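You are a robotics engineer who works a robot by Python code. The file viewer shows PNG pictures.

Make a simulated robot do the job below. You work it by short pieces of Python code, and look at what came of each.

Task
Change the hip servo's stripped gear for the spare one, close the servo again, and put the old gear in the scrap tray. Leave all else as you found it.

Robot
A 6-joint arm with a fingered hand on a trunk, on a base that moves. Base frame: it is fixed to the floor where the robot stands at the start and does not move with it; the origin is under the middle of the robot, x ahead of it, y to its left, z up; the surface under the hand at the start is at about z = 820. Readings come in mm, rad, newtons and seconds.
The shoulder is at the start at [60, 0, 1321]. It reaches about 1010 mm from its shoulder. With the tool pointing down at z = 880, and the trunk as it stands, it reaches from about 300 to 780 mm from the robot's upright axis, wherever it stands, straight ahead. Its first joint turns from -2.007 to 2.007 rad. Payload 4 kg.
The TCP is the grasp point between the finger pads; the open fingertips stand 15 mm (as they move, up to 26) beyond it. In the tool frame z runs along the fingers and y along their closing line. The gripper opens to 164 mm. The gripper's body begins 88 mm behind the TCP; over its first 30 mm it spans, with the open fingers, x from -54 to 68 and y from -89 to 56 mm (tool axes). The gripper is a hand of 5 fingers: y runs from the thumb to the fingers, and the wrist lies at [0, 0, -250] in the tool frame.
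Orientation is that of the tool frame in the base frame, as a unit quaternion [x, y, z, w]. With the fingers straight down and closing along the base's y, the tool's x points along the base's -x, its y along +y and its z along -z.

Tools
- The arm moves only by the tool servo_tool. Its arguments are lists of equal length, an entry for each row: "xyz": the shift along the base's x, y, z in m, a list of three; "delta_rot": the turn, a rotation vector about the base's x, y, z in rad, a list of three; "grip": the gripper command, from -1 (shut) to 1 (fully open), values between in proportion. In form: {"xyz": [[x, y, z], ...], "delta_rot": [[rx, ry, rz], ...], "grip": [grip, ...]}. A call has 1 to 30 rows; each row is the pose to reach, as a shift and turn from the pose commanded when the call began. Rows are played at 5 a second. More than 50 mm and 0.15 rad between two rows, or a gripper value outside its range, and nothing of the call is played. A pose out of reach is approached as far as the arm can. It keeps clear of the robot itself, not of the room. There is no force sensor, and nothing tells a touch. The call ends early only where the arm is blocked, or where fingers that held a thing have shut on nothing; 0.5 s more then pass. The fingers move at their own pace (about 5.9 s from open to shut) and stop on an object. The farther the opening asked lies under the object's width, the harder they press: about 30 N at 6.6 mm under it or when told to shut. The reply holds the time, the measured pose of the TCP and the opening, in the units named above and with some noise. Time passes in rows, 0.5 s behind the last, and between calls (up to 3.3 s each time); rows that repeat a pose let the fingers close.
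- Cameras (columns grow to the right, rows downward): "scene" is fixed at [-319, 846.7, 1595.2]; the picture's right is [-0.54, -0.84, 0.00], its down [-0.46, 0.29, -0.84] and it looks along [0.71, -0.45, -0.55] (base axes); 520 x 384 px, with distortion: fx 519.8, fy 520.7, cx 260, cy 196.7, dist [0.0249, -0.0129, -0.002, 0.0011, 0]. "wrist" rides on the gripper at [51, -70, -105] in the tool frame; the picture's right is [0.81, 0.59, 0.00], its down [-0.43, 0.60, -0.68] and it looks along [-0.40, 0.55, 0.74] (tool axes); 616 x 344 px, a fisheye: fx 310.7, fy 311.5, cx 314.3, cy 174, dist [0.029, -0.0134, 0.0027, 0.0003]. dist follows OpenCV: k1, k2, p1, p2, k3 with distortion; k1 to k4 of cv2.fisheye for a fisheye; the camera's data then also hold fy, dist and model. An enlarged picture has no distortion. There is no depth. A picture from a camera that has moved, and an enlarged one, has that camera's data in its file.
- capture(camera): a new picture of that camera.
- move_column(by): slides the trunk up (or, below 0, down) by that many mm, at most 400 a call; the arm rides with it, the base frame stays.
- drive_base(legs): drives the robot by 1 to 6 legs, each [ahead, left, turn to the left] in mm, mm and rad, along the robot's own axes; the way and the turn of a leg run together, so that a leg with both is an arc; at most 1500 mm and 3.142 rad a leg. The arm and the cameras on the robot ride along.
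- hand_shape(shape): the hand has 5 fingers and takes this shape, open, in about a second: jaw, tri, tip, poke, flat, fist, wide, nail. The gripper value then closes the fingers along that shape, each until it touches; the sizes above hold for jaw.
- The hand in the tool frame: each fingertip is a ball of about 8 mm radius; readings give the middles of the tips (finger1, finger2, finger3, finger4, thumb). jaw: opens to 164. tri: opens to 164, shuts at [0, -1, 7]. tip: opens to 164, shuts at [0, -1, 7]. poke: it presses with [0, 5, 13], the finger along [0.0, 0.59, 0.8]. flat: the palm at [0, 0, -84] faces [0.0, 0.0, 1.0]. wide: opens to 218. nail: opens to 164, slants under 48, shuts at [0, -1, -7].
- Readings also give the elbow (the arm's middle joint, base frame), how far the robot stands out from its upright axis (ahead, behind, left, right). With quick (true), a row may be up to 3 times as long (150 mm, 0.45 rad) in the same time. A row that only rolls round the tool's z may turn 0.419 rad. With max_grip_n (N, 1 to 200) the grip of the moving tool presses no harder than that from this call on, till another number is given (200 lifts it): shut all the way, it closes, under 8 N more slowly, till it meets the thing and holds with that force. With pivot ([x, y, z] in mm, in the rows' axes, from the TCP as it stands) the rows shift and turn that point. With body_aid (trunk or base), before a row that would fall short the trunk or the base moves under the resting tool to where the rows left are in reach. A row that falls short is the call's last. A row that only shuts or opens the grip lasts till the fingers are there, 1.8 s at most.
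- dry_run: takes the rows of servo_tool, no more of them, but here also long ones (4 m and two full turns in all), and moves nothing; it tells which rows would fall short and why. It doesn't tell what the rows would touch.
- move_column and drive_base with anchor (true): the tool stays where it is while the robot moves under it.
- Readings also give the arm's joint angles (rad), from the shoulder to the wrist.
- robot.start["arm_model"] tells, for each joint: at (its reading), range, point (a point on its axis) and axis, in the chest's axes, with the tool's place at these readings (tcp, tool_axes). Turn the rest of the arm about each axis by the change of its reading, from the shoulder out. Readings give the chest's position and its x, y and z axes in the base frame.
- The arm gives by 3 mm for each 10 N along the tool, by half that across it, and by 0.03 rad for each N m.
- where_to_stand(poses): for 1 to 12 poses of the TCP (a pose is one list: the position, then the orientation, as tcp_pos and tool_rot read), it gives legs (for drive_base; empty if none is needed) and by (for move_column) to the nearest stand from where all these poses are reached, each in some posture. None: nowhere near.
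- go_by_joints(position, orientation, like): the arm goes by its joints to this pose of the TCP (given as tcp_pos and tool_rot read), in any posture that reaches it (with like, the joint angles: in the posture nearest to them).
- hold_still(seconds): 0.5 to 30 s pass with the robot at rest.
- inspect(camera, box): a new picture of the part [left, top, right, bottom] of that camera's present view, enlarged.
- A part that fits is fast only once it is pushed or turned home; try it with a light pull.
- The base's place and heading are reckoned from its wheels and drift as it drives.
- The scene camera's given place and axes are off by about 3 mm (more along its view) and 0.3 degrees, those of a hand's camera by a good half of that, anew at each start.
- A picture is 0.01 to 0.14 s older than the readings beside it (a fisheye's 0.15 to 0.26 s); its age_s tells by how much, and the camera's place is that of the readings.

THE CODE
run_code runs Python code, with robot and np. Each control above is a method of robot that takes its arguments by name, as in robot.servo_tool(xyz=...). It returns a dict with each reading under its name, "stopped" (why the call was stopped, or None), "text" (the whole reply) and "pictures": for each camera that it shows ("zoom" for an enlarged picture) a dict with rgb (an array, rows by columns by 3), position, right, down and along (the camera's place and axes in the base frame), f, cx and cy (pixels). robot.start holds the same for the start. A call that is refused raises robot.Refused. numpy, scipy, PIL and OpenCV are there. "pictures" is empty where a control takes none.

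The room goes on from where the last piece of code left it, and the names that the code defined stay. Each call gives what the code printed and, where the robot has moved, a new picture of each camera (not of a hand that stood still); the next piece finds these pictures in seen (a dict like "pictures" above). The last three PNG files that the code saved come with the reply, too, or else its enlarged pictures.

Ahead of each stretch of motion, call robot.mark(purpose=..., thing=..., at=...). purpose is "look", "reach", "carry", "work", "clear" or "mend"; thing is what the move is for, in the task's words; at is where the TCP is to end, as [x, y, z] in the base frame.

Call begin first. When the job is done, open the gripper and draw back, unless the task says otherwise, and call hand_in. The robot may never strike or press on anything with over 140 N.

Request:
begin()

```text
The code runs in /workdir/runs/start0.
time_s: 0.0
tcp_pos: [498.8, -103.0, 1083.3]
tool_rot: [0.0, 1.0, 0.001, 0.0]
opening: 164.1
shape: jaw
fingertips: [[85.6, -28.1, 6.4], [53.3, 72.6, 7.5], [-52.8, 73.2, 6.7], [-85.1, -28.3, 7.0], [0.1, -89.8, 7.0]]
joint angles: [0.23, 0.394, 0.0, 2.094, 0.0, 0.653, -1.801]
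elbow: [227.0, -38.2, 1630.9]
trunk travel left (down, up): [-849.0, 141.0]
robot x, y, heading: [1.7, 0.2, 0.002]
stands out: [594.0, 308.0, 308.0, 308.0]
chest position: [2.2, 0.8, 1320.8]
chest axes: [[1.0, 0.0, -0.0013], [0.0, 1.0, -0.0005], [0.0013, 0.0005, 1.0]]
at 0 s; pictures: scene, wrist
```

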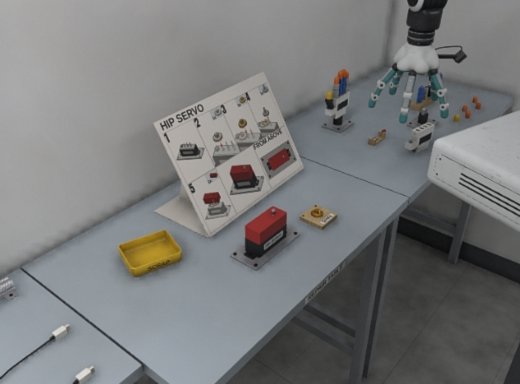

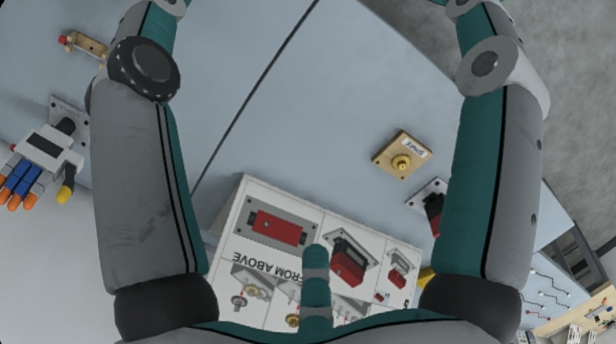

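```python
import json
print({k:v for k,v in robot.start.items() if k not in('pictures',)})
for k,v in robot.start['pictures'].items(): print(k,{a:b for a,b in v.items() if a!='rgb'})
from PIL import Image
Z=[]
for i,b in enumerate([[150,65,310,240],[220,190,310,275],[295,195,345,235]]):
    r=robot.inspect(camera='scene',box=b); p=r['pictures']['zoom'];Z.append(p)
    print(p['rgb'].shape,{a:b for a,b in p.items() if a!='rgb'})
    Image.fromarray(p['rgb']).save(f'z{i}.png')
```

```text
{'stopped': None, 'text': 'time_s: 0.0\ntcp_pos: [498.8, -103.0, 1083.3]\ntool_rot: [0.0, 1.0, 0.001, 0.0]\nopening: 164.1\nshape: jaw\nfingertips: [[85.6, -28.1, 6.4], [53.3, 72.6, 7.5], [-52.8, 73.2, 6.7], [-85.1, -28.3, 7.0], [0.1, -89.8, 7.0]]\njoint angles: [0.23, 0.394, 0.0, 2.094, 0.0, 0.653, -1.801]\nelbow: [227.0, -38.2, 1630.9]\ntrunk travel left (down, up): [-849.0, 141.0]\nrobot x, y, heading: [1.7, 0.2, 0.002]\nstands out: [594.0, 308.0, 308.0, 308.0]\nchest position: [2.2, 0.8, 1320.8]\nchest axes: [[1.0, 0.0, -0.0013], [0.0, 1.0, -0.0005], [0.0013, 0.0005, 1.0]]', 'time_s': 0.0, 'tcp_pos': [498.8, -103.0, 1083.3], 'tool_rot': [0.0, 1.0, 0.001, 0.0], 'opening': 164.1, 'shape': 'jaw', 'fingertips': [[85.6, -28.1, 6.4], [53.3, 72.6, 7.5], [-52.8, 73.2, 6.7], [-85.1, -28.3, 7.0], [0.1, -89.8, 7.0]], 'joint angles': [0.23, 0.394, 0.0, 2.094, 0.0, 0.653, -1.801], 'elbow': [227.0, -38.2, 1630.9], 'trunk travel left (down, up)': [-849.0, 141.0], 'robot x, y, heading': [1.7, 0.2, 0.002], 'stands out': [594.0, 308.0, 308.0, 308.0], 'chest position': [2.2, 0.8, 1320.8], 'chest axes': [[1.0, 0.0, -0.0013], [0.0, 1.0, -0.0005], [0.0013, 0.0005, 1.0]], 'arm_model': {'at': [0.23108, 0.3941, 0.0, 2.09474, 0.0, 0.6524, -1.80205], 'range': [[-1.95477, 1.95477], [-0.31416, 2.70526], [0.0, 0.0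], [0.03491, 2.56563], [-2.86234, 2.86234], [-1.41372, 1.41372], [-3.00197, 3.00197]], 'point': [[58.4, -0.6, -99.6], [58.3, -0.6, 0.4], [97.8, -10.0, 98.2], [224.8, -40.1, 311.4], [331.5, -65.1, 232.4], [494.3, -103.3, 14.2], [494.4, -103.2, -55.8]], 'axis': [[0.0013, 0.0005, -1.0], [0.2291, 0.9734, 0.0008], [0.0, 0.0, 0.0], [0.2291, 0.9734, 0.0008], [0.5922, -0.1388, -0.7938], [0.2291, 0.9734, 0.0007], [0.0016, 0.0004, -1.0]], 'slides': [False, False, False, False, False, False, False], 'tcp': [494.7, -103.2, -235.8], 'tool_axes': [[-1.0, -0.0001, -0.0016], [-0.0001, 1.0, 0.0004], [0.0016, 0.0004, -1.0]]}}
scene {'position': array([-319. ,  846.7, 1595.2]), 'right': array([-0.5362, -0.8441,  0.    ]), 'down': array([-0.461 ,  0.2928, -0.8377]), 'along': array([ 0.7071, -0.4492, -0.5461]), 'f': 519.8, 'cx': 260.0, 'cy': 196.7, 'fy': 520.7, 'dist': array([ 0.0249, -0.0129, -0.002 ,  0.0011,  0.    ]), 'model': 'radial', 'age_s': 0.036}
wrist {'position': array([ 445.6, -173.1, 1188.3]), 'right': array([-0.8086,  0.5883, -0.0013]), 'down': array([0.4321, 0.5954, 0.6773]), 'along': array([ 0.3993,  0.5472, -0.7357]), 'f': 310.7, 'cx': 314.3, 'cy': 174.0, 'fy': 311.5, 'dist': array([ 0.029 , -0.0134,  0.0027,  0.0003]), 'model': 'fisheye', 'age_s': 0.173}
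(385, 520, 3) {'position': array([-319. ,  846.7, 1595.2]), 'right': array([-0.5362, -0.8441,  0.    ]), 'down': array([-0.461 ,  0.2928, -0.8377]), 'along': array([ 0.7071, -0.4492, -0.5461]), 'f': 1148.2, 'cx': 326.1, 'cy': 289.4, 'age_s': 0.036}
(385, 520, 3) {'position': array([-319. ,  846.7, 1595.2]), 'right': array([-0.5362, -0.8441,  0.    ]), 'down': array([-0.461 ,  0.2928, -0.8377]), 'along': array([ 0.7071, -0.4492, -0.5461]), 'f': 2357.3, 'cx': 237.2, 'cy': 30.4, 'age_s': 0.036}
(385, 520, 3) {'position': array([-319. ,  846.7, 1595.2]), 'right': array([-0.5362, -0.8441,  0.    ]), 'down': array([-0.461 ,  0.2928, -0.8377]), 'along': array([ 0.7071, -0.4492, -0.5461]), 'f': 5014.8, 'cx': -318.7, 'cy': 16.5, 'age_s': 0.036}
at 0 s; pictures: z0.png, z1.png, z2.png
```

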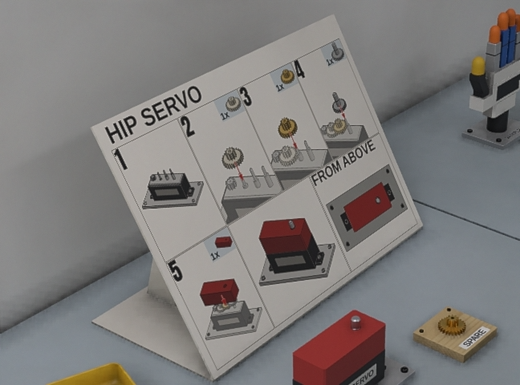

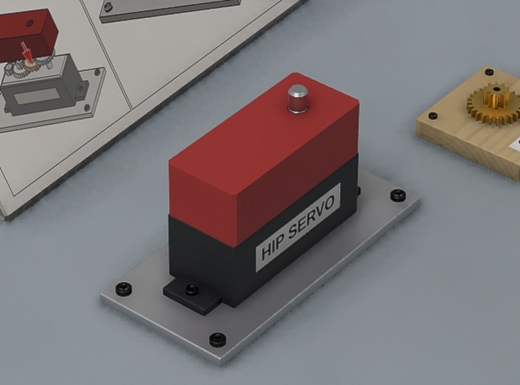

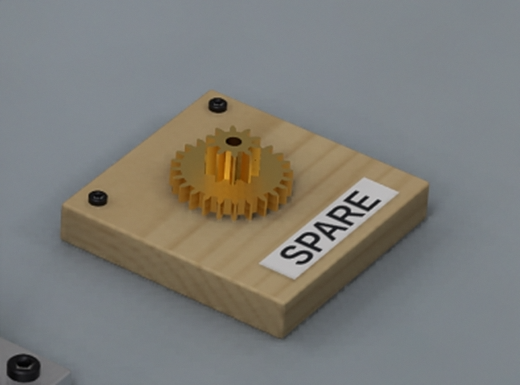

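```python
def zoom(cam,b,name=None,up=2):
    r=robot.inspect(camera=cam,box=b); p=r['pictures']['zoom']
    if name:
        im=Image.fromarray(p['rgb']); im.resize((im.width*up,im.height*up),Image.BICUBIC).save(name)
    return p
zoom('scene',[165,115,245,175],'a.png');zoom('scene',[220,80,295,150],'b.png');zoom('scene',[185,160,270,225],'c.png')
```

```text
at 0 s; pictures: a.png, b.png, c.png
```

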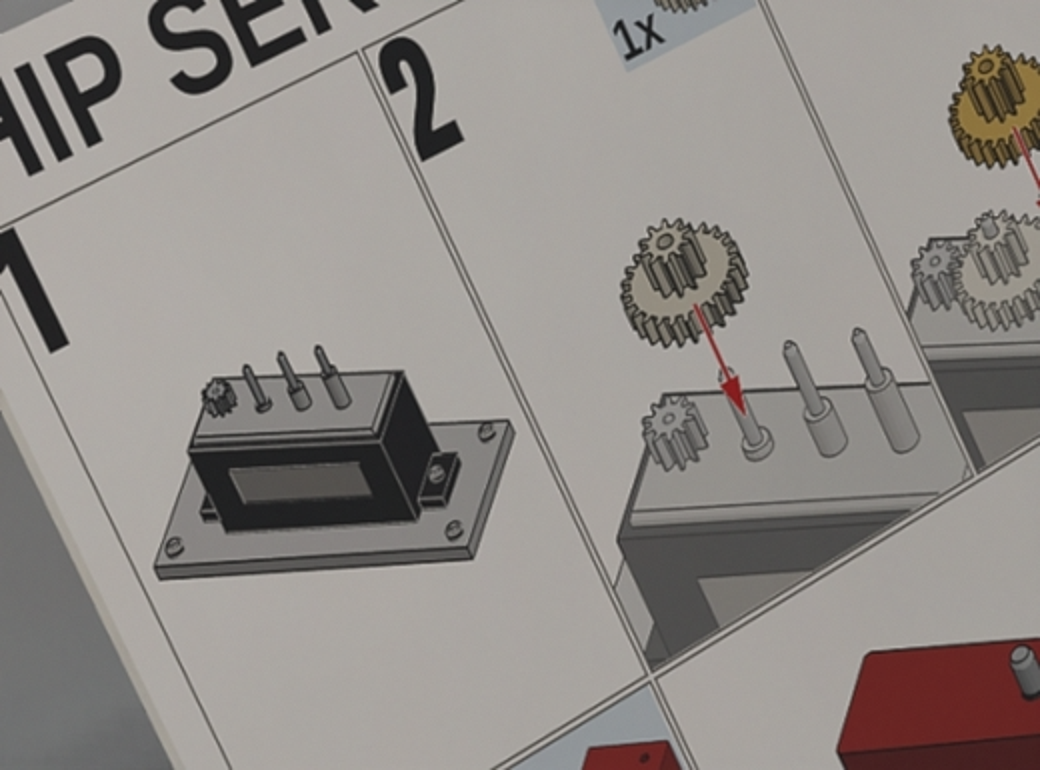

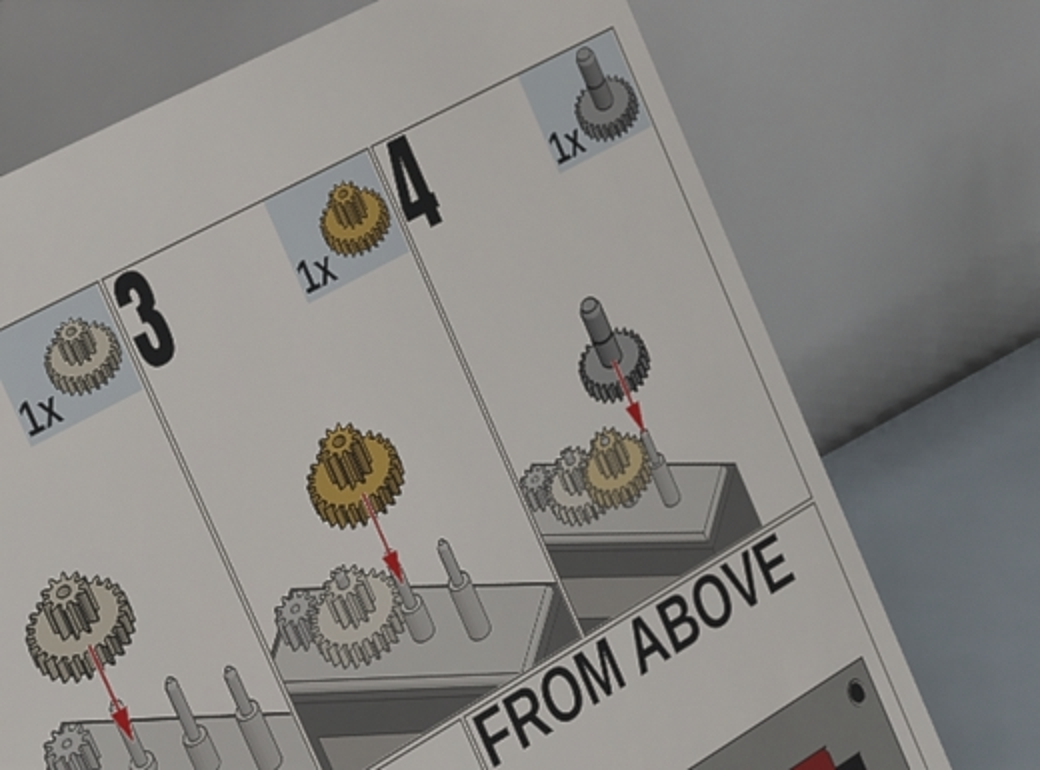

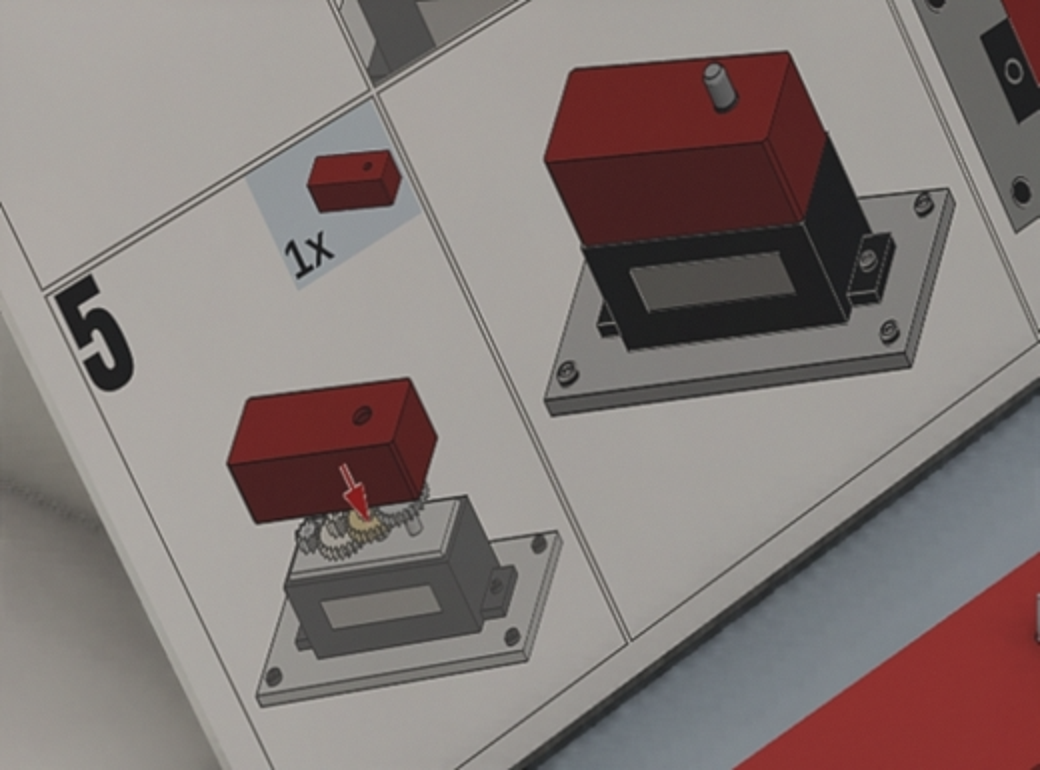

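```python
w0=zoom('wrist',[365,120,445,190],'a.png');w1=zoom('wrist',[395,165,465,245],'b.png');s3=zoom('scene',[105,215,200,290],'c.png')
for p in (w0,w1): print(p['rgb'].shape,{a:b for a,b in p.items() if a!='rgb'})
```

```text
(616, 616, 3) {'position': array([ 445.6, -173.1, 1188.3]), 'right': array([-0.8086,  0.5883, -0.0013]), 'down': array([0.4321, 0.5954, 0.6773]), 'along': array([ 0.3993,  0.5472, -0.7357]), 'f': 2161.1, 'cx': -355.5, 'cy': 449.2, 'age_s': 0.173}
(616, 616, 3) {'position': array([ 445.6, -173.1, 1188.3]), 'right': array([-0.8086,  0.5883, -0.0013]), 'down': array([0.4321, 0.5954, 0.6773]), 'along': array([ 0.3993,  0.5472, -0.7357]), 'f': 2188.5, 'cx': -565.4, 'cy': 68.3, 'age_s': 0.173}
at 0 s; pictures: a.png, b.png, c.png
```

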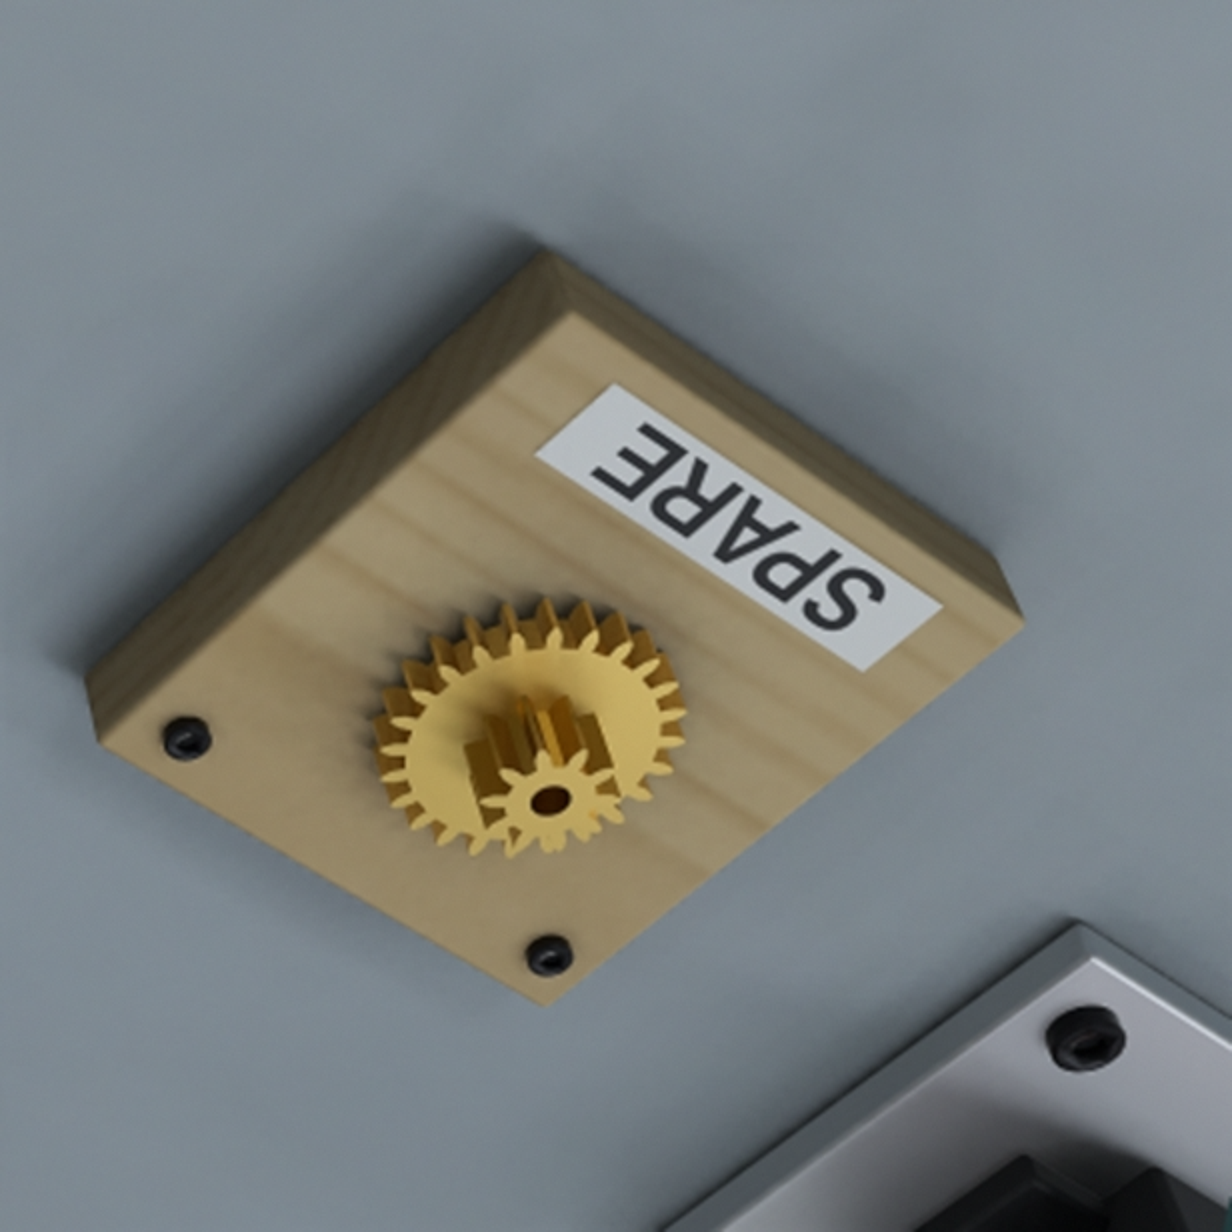

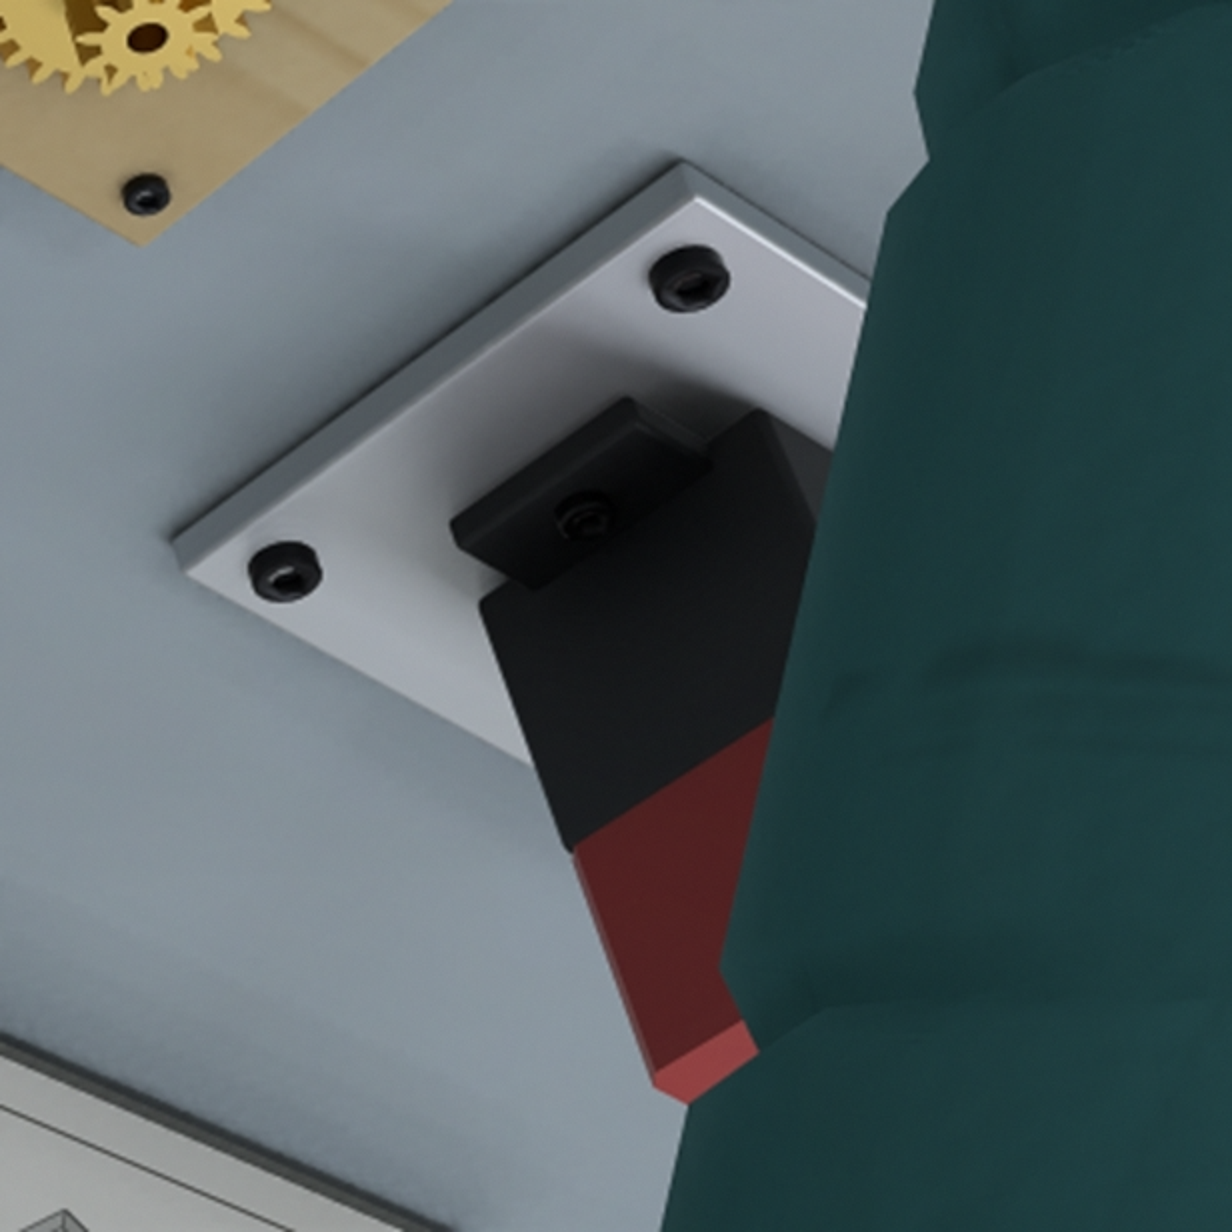

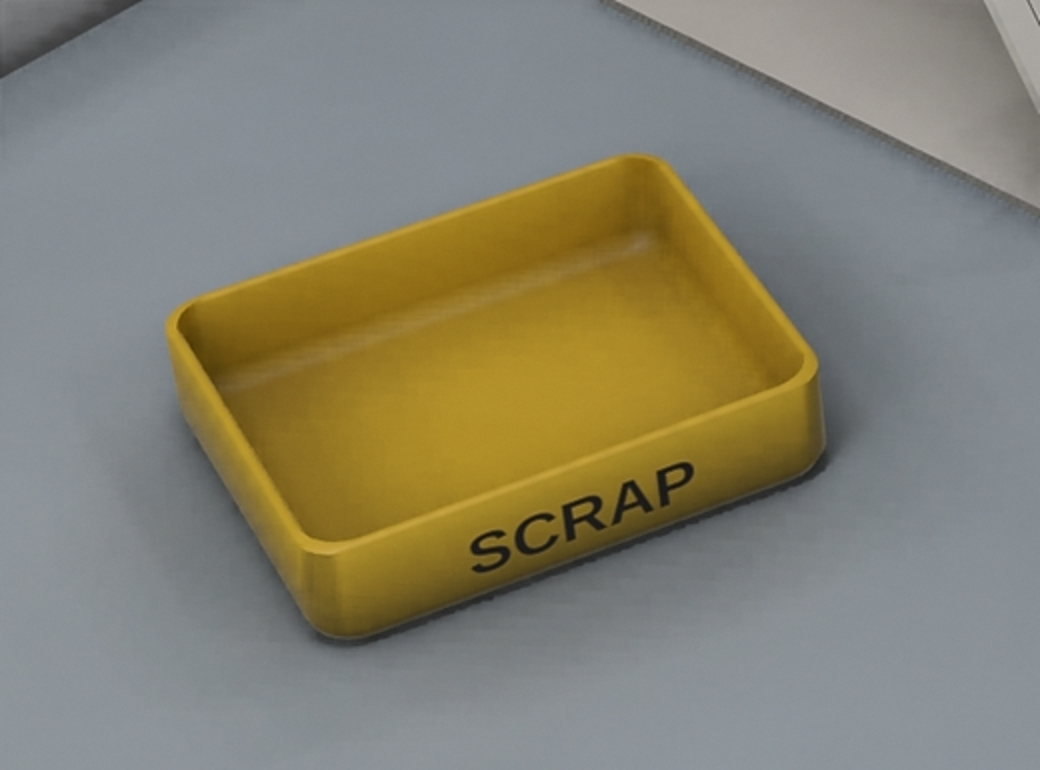

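```python
import cv2
from scipy.spatial.transform import Rotation as Rot
np.set_printoptions(precision=2,suppress=True,linewidth=150)
def ray(p,u,v,up=1):
    if up!=1: u=(u+0.5)/up-0.5; v=(v+0.5)/up-0.5
    if 'dist' in p:
        K=np.array([[p['f'],0,p['cx']],[0,p['fy'],p['cy']],[0,0,1.]])
        pt=np.array([[[u,v]]],float)
        x,y=(cv2.fisheye.undistortPoints(pt,K,np.array(p['dist'])) if p['model']=='fisheye' else cv2.undistortPoints(pt,K,np.array(p['dist']))).ravel()
    else: x=(u-p['cx'])/p['f'];y=(v-p['cy'])/p['f']
    d=x*p['right']+y*p['down']+p['along']
    return np.array(p['position'],float),d/np.linalg.norm(d)
def onz(r,z): o,d=r; return o+d*(z-o[2])/d[2]
def tri(*rs):
    A=np.zeros((3,3));b=np.zeros(3)
    for o,d in rs: M=np.eye(3)-np.outer(d,d);A+=M;b+=M@o
    x=np.linalg.solve(A,b)
    return x,[round(float(np.linalg.norm(np.cross(x-o,d))),2) for o,d in rs]
def proj(p,X,up=1):
    X=np.atleast_2d(X)-p['position']
    c=np.stack([X@p['right'],X@p['down'],X@p['along']],1)
    if 'dist' in p:
        K=np.array([[p['f'],0,p['cx']],[0,p['fy'],p['cy']],[0,0,1.]])
        uv=(cv2.fisheye.projectPoints(c[None],np.zeros(3),np.zeros(3),K,np.array(p['dist']))[0] if p['model']=='fisheye' else cv2.projectPoints(c,np.zeros(3),np.zeros(3),K,np.array(p['dist']))[0]).reshape(-1,2)
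    else: uv=c[:,:2]/c[:,2:]*p['f']+[p['cx'],p['cy']]
    return (uv+0.5)*up-0.5
for n,a,b in [('hole',(233,141),(550,800)),('scr1',(218,103),(186,740)),('scr2',(98,196),(549,958)),('c_nr',(429,181),(573,313)),('c_nl',(285,305),(1025,622)),('c_fl',(62,206),(546,1007)),('bot nl',(285,338),(993,553))]:
    print(n,*tri(ray(Z[2],*a),ray(w0,*b,up=2)))
print('plate screw',*tri(ray(Z[1],398,193),ray(w1,690,285,2)))
print('cover corner',*tri(ray(Z[1],294,72),ray(w1,654,1078,2)))
print('plate corner',*tri(ray(Z[1],422,197),ray(w1,697,196,2)))
for z in (895,900,905):
  print(z,[onz(ray(Z[1],*a),z) for a in [(168,161),(236,194),(360,101),(294,71),(297,107)]])
print('plate',[onz(ray(Z[1],*a),825) for a in [(100,294),(220,359),(422,197)]])
print('tray',[onz(ray(s3,*a,2),850) for a in [(160,305),(650,145),(830,375),(310,560)]])
print('card',[onz(ray(Z[0],*a),820) for a in [(213,380),(424,227),(91,321)]])
```

```text
hole [515.56 144.54 850.76] [1.11, 1.11]
scr1 [545.77 125.37 838.54] [1.11, 1.11]
scr2 [528.36 178.12 838.14] [1.2, 1.2]
c_nr [488.91  99.41 837.17] [0.75, 0.75]
c_nl [467.35 164.39 835.82] [0.64, 0.64]
c_fl [532.27 186.94 836.06] [1.05, 1.05]
bot nl [467.28 163.55 825.07] [0.64, 0.64]
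plate screw [485.38 232.61 833.01] [1.36, 1.36]
cover corner [526.16 273.13 901.86] [1.94, 1.94]
plate corner [479.36 221.67 830.38] [0.62, 0.62]
895 [array([505.04, 364.31, 895.  ]), array([463.64, 350.21, 895.  ]), array([496.64, 252.89, 895.  ]), array([538.24, 266.46, 895.  ]), array([509.68, 283.56, 895.  ])]
900 [array([499.15, 367.75, 900.  ]), array([458.05, 353.75, 900.  ]), array([490.82, 257.13, 900.  ]), array([532.12, 270.6 , 900.  ]), array([503.76, 287.58, 900.  ])]
905 [array([493.27, 371.2 , 905.  ]), array([452.46, 357.3 , 905.  ]), array([484.99, 261.37, 905.  ]), array([525.99, 274.75, 905.  ]), array([497.84, 291.6 , 905.  ])]
plate [array([507.76, 404.49, 825.  ]), array([432.47, 379.35, 825.  ]), array([485.78, 217.26, 825.  ])]
tray [array([651.39, 618.42, 850.  ]), array([648.03, 501.64, 850.  ]), array([548.63, 502.66, 850.  ]), array([551.38, 621.25, 850.  ])]
card [array([597.19, 412.44, 820.  ]), array([744.03,  14.96, 820.  ]), array([776.34, 481.26, 820.  ])]
at 0 s; pictures: none, as the robot has not moved
```

```python
zoom('scene',[360,35,475,135],'a.png');s4=zoom('scene',[305,202,330,222],'b.png');w2=zoom('wrist',[388,150,416,176],'c.png')
print(s4['f'],w2['f'])
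```

```text
8140.6 2297.9
at 0 s; pictures: a.png, b.png, c.png
```

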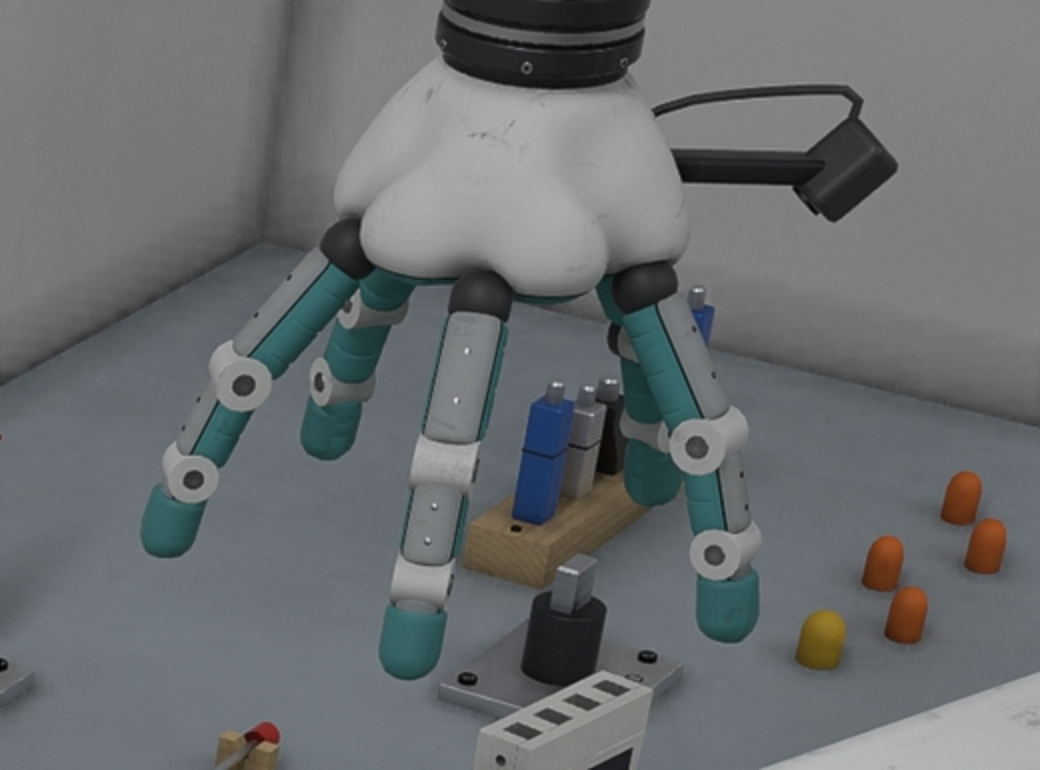

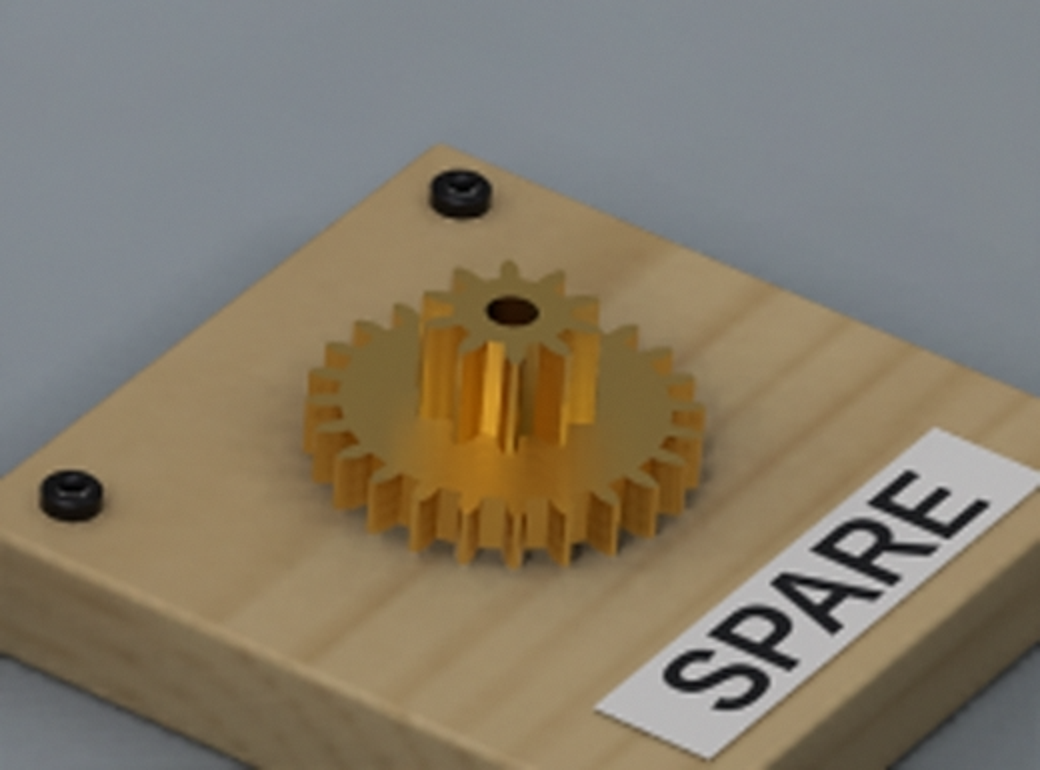

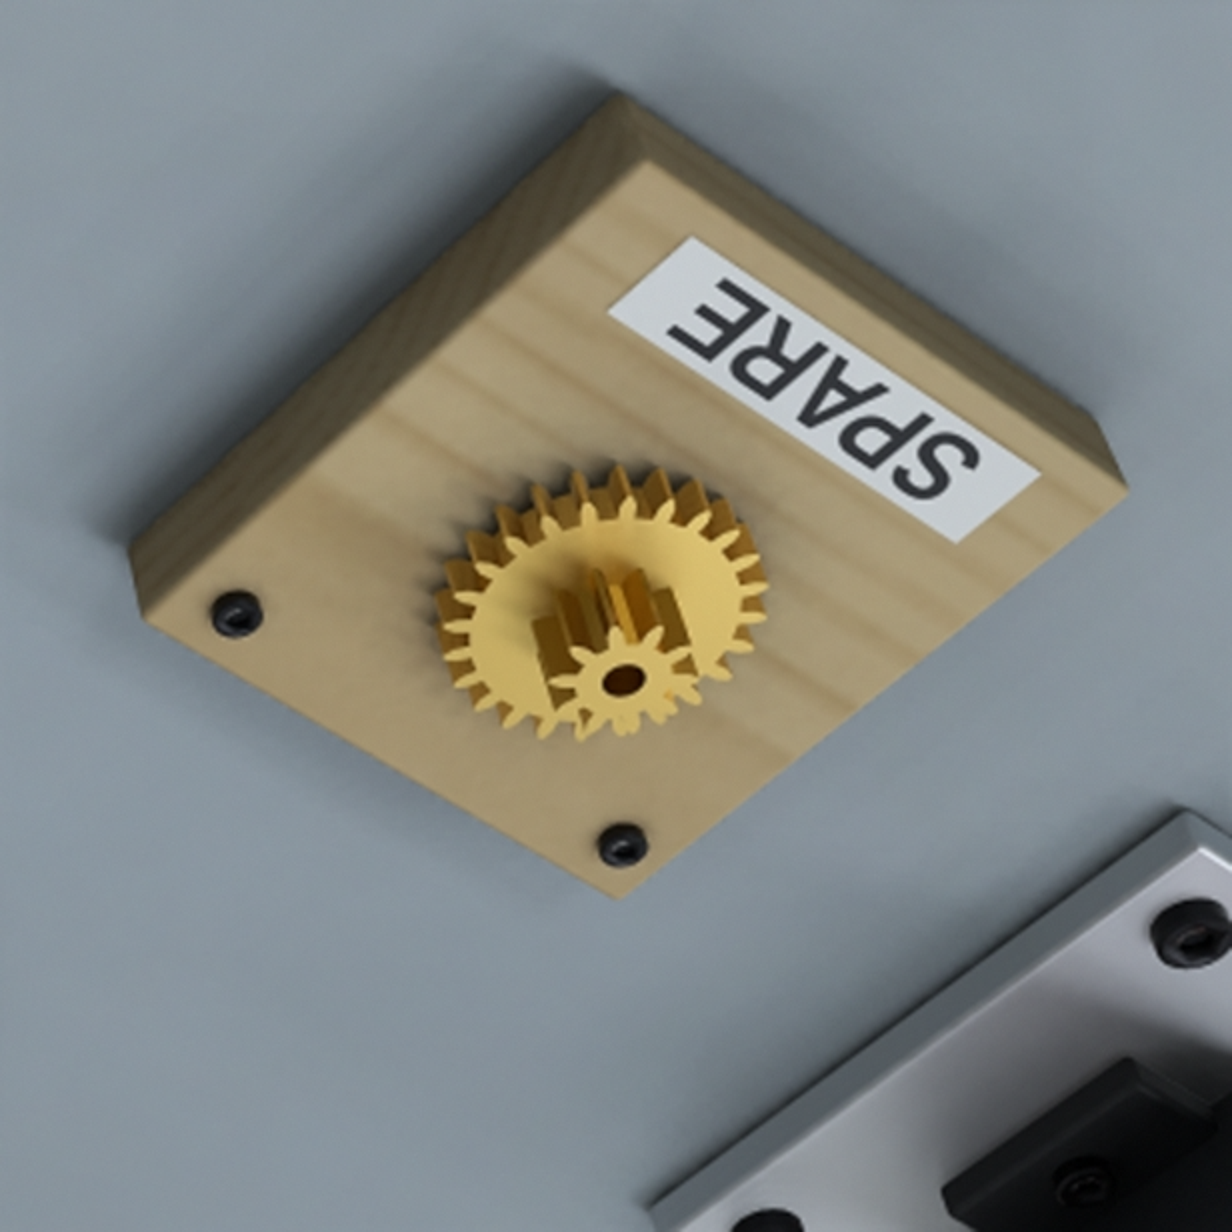

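```python
L=[]
for i in range(6):
    r=robot.capture(camera='wrist'); L.append(r)
    print({k:r[k] for k in r if k in('tcp_pos','tool_rot','time_s','opening')}, r['pictures']['wrist']['position'],r['pictures']['wrist']['along'].tolist())
print(r['text'])
sc=robot.start['pictures']['scene']
print('table',[onz(ray(sc,*a),822) for a in [(409,198),(143,365),(22,268),(303,157)]])
print('card top',[ [onz(ray(sc,*a),z) for z in (1020,1050,1080)] for a in [(153,122),(263,72)]])
R0=Rot.from_quat([0,1,0,0])
def Ry(deg): return Rot.from_euler('z',deg,degrees=True)*R0
q=Ry(-71.5).as_quat().tolist()
for P in ([495,312,895],[600,560,860],[580,540,860],[470,480,860],[515,144,855]):
    d=(np.array(P)-[498.8,-103,1083.3])/1000
    print(P,robot.dry_run(xyz=[d.tolist()],delta_rot=[[0,0,-1.248]],grip=[0])['text'])
print(robot.where_to_stand(poses=[[495,312,895]+q,[590,550,860]+q,[590,550,920]+q,[515,144,855]+q,[495,312,980]+q])['text'])
```

```text
{} [ 445.6 -173.1 1188.3] [0.3993, 0.5472, -0.7357]
{} [ 445.6 -173.1 1188.3] [0.3993, 0.5472, -0.7357]
{} [ 445.6 -173.1 1188.3] [0.3993, 0.5472, -0.7357]
{} [ 445.6 -173.1 1188.3] [0.3993, 0.5472, -0.7357]
{} [ 445.6 -173.1 1188.3] [0.3993, 0.5472, -0.7357]
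{} [ 445.6 -173.1 1188.3] [0.3993, 0.5472, -0.7357]
taken
table [array([ 460.26, -125.84,  822.  ]), array([323.68, 690.64, 822.  ]), array([720.97, 818.92, 822.  ]), array([799.82, -21.01, 822.  ])]
card top [[array([ 873.04,  418.13, 1020.  ]), array([ 810.87,  440.49, 1050.  ]), array([ 748.7 ,  462.84, 1080.  ])], [array([1034.26,  -24.18, 1020.  ]), array([ 963.68,   21.24, 1050.  ]), array([ 893.1 ,   66.67, 1080.  ])]]
[495, 312, 895] every row is in reach
fingertips at the last pose, as now bent (base frame): [[439.0, 384.0, 889.0], [545.0, 386.0, 889.0], [579.0, 285.0, 889.0], [493.0, 223.0, 889.0], [407.0, 284.0, 889.0]]
[600, 560, 860] would fall short: row 1 (row 1: the arm is stretched; short by 54.0 mm and 0.105 rad; no clear posture reaches the last pose from here; it does with the base 71.0 mm ahead and 71.0 to the left and the trunk moved by -150.0; it does with the tool turned by [0.471, -0.227, 0.0] rad about the base axes; with body_aid the robot looks for a place from which the rows are in reach)
fingertips at the last pose, as now bent (base frame): [[544.0, 632.0, 854.0], [650.0, 634.0, 854.0], [684.0, 533.0, 854.0], [598.0, 471.0, 854.0], [512.0, 532.0, 854.0]]
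[580, 540, 860] would fall short: row 1 (row 1: the arm is stretched; short by 21.0 mm and 0.035 rad; the last pose is in reach with the trunk moved by -100.0 mm; with body_aid the robot looks for a place from which the rows are in reach)
fingertips at the last pose, as now bent (base frame): [[524.0, 612.0, 854.0], [630.0, 614.0, 854.0], [664.0, 513.0, 854.0], [578.0, 451.0, 854.0], [492.0, 512.0, 854.0]]
[470, 480, 860] every row is in reach
fingertips at the last pose, as now bent (base frame): [[414.0, 552.0, 854.0], [520.0, 554.0, 854.0], [554.0, 453.0, 854.0], [468.0, 391.0, 854.0], [382.0, 452.0, 854.0]]
[515, 144, 855] every row is in reach
fingertips at the last pose, as now bent (base frame): [[459.0, 216.0, 849.0], [565.0, 218.0, 849.0], [599.0, 117.0, 849.0], [513.0, 55.0, 849.0], [427.0, 116.0, 849.0]]
legs: [[150.0, 150.0, 0.0]]
by: 0.0
at 0 s; pictures: scene, wrist
```

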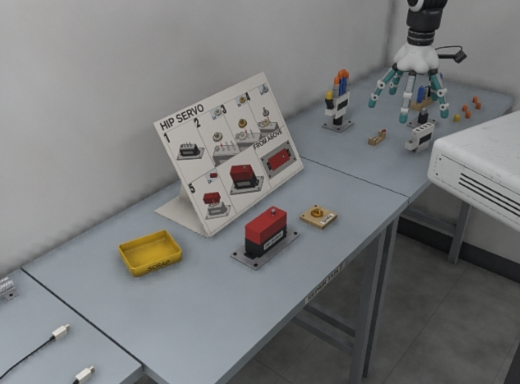

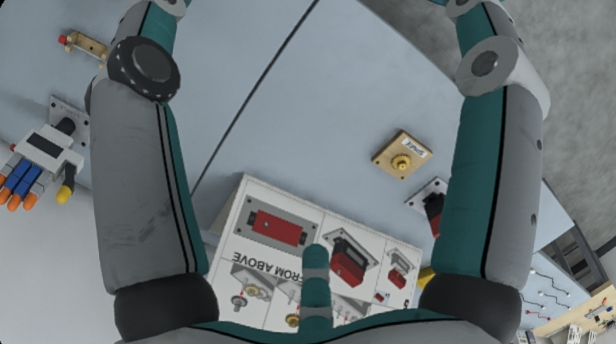

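```python
robot.mark(purpose='reach',thing='hip servo cover',at=[499,77,1083])
r=robot.drive_base(legs=[[0,180,0]]);print(r['text'])
r=robot.hand_shape(shape='tri');print(r['text'])
```

```text
time_s: 2.0
tcp_pos: [497.1, 78.0, 1083.2]
tool_rot: [-0.001, 1.0, 0.0, 0.0]
opening: 164.1
shape: jaw
fingertips: [[85.6, -28.1, 6.4], [53.3, 72.6, 7.5], [-52.8, 73.2, 6.7], [-85.1, -28.3, 7.0], [0.1, -89.8, 7.0]]
joint angles: [0.23, 0.393, 0.0, 2.096, -0.002, 0.653, -1.799]
elbow: [225.2, 138.6, 1632.9]
trunk travel left (down, up): [-849.0, 141.0]
robot x, y, heading: [1.7, 179.6, 0.003]
stands out: [594.0, 308.0, 308.0, 308.0]
chest position: [2.2, 178.9, 1320.4]
chest axes: [[1.0, 0.0021, -0.0013], [-0.0021, 1.0, -0.0008], [0.0013, 0.0008, 1.0]]
time_s: 2.9
tcp_pos: [497.2, 77.9, 1084.0]
tool_rot: [-0.001, 1.0, 0.0, 0.0]
opening: 164.1
shape: tri
fingertips: [[108.0, -34.3, -7.2], [53.3, 72.6, 7.5], [-52.8, 73.2, 6.7], [-109.5, -34.8, -7.2], [0.1, -89.8, 7.0]]
joint angles: [0.23, 0.393, 0.0, 2.094, -0.002, 0.653, -1.801]
elbow: [229.9, 140.7, 1631.5]
trunk travel left (down, up): [-849.0, 141.0]
robot x, y, heading: [1.7, 179.6, 0.003]
stands out: [620.0, 308.0, 308.0, 308.0]
chest position: [2.2, 178.5, 1320.4]
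chest axes: [[1.0, 0.002, -0.0013], [-0.002, 1.0, -0.0005], [0.0013, 0.0005, 1.0]]
at 3 s; pictures: scene, wrist
```

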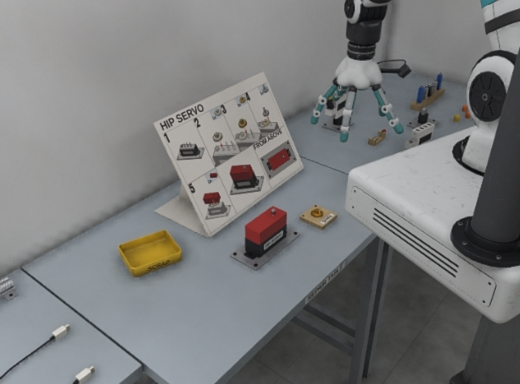

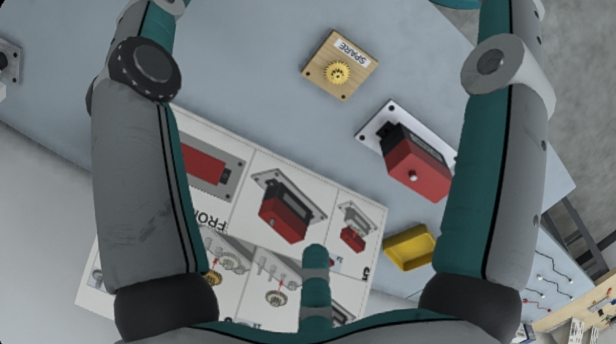

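```python
ST={}  # station -> reading
ST[1]=r
w1a=zoom('wrist',[295,22,385,108],'a.png');w1b=zoom('wrist',[350,95,465,210],'b.png');w1c=zoom('wrist',[370,210,450,285],'c.png')
for p in (w1a,w1b,w1c): print({a:b for a,b in p.items() if a!='rgb'})
```

```text
{'position': array([ 444.5,    7.4, 1188.9]), 'right': array([-0.81,  0.59,  0.  ]), 'down': array([0.43, 0.6 , 0.68]), 'along': array([ 0.4 ,  0.55, -0.74]), 'f': 1915.0, 'cx': 132.5, 'cy': 1027.3, 'age_s': 0.174}
{'position': array([ 444.5,    7.4, 1188.9]), 'right': array([-0.81,  0.59,  0.  ]), 'down': array([0.43, 0.6 , 0.68]), 'along': array([ 0.4 ,  0.55, -0.74]), 'f': 1468.3, 'cx': -170.1, 'cy': 421.3, 'age_s': 0.174}
{'position': array([ 444.5,    7.4, 1188.9]), 'right': array([-0.81,  0.59,  0.  ]), 'down': array([0.43, 0.6 , 0.68]), 'along': array([ 0.4 ,  0.55, -0.74]), 'f': 2033.6, 'cx': -370.0, 'cy': -213.7, 'age_s': 0.174}
at 3 s; pictures: a.png, b.png, c.png
```

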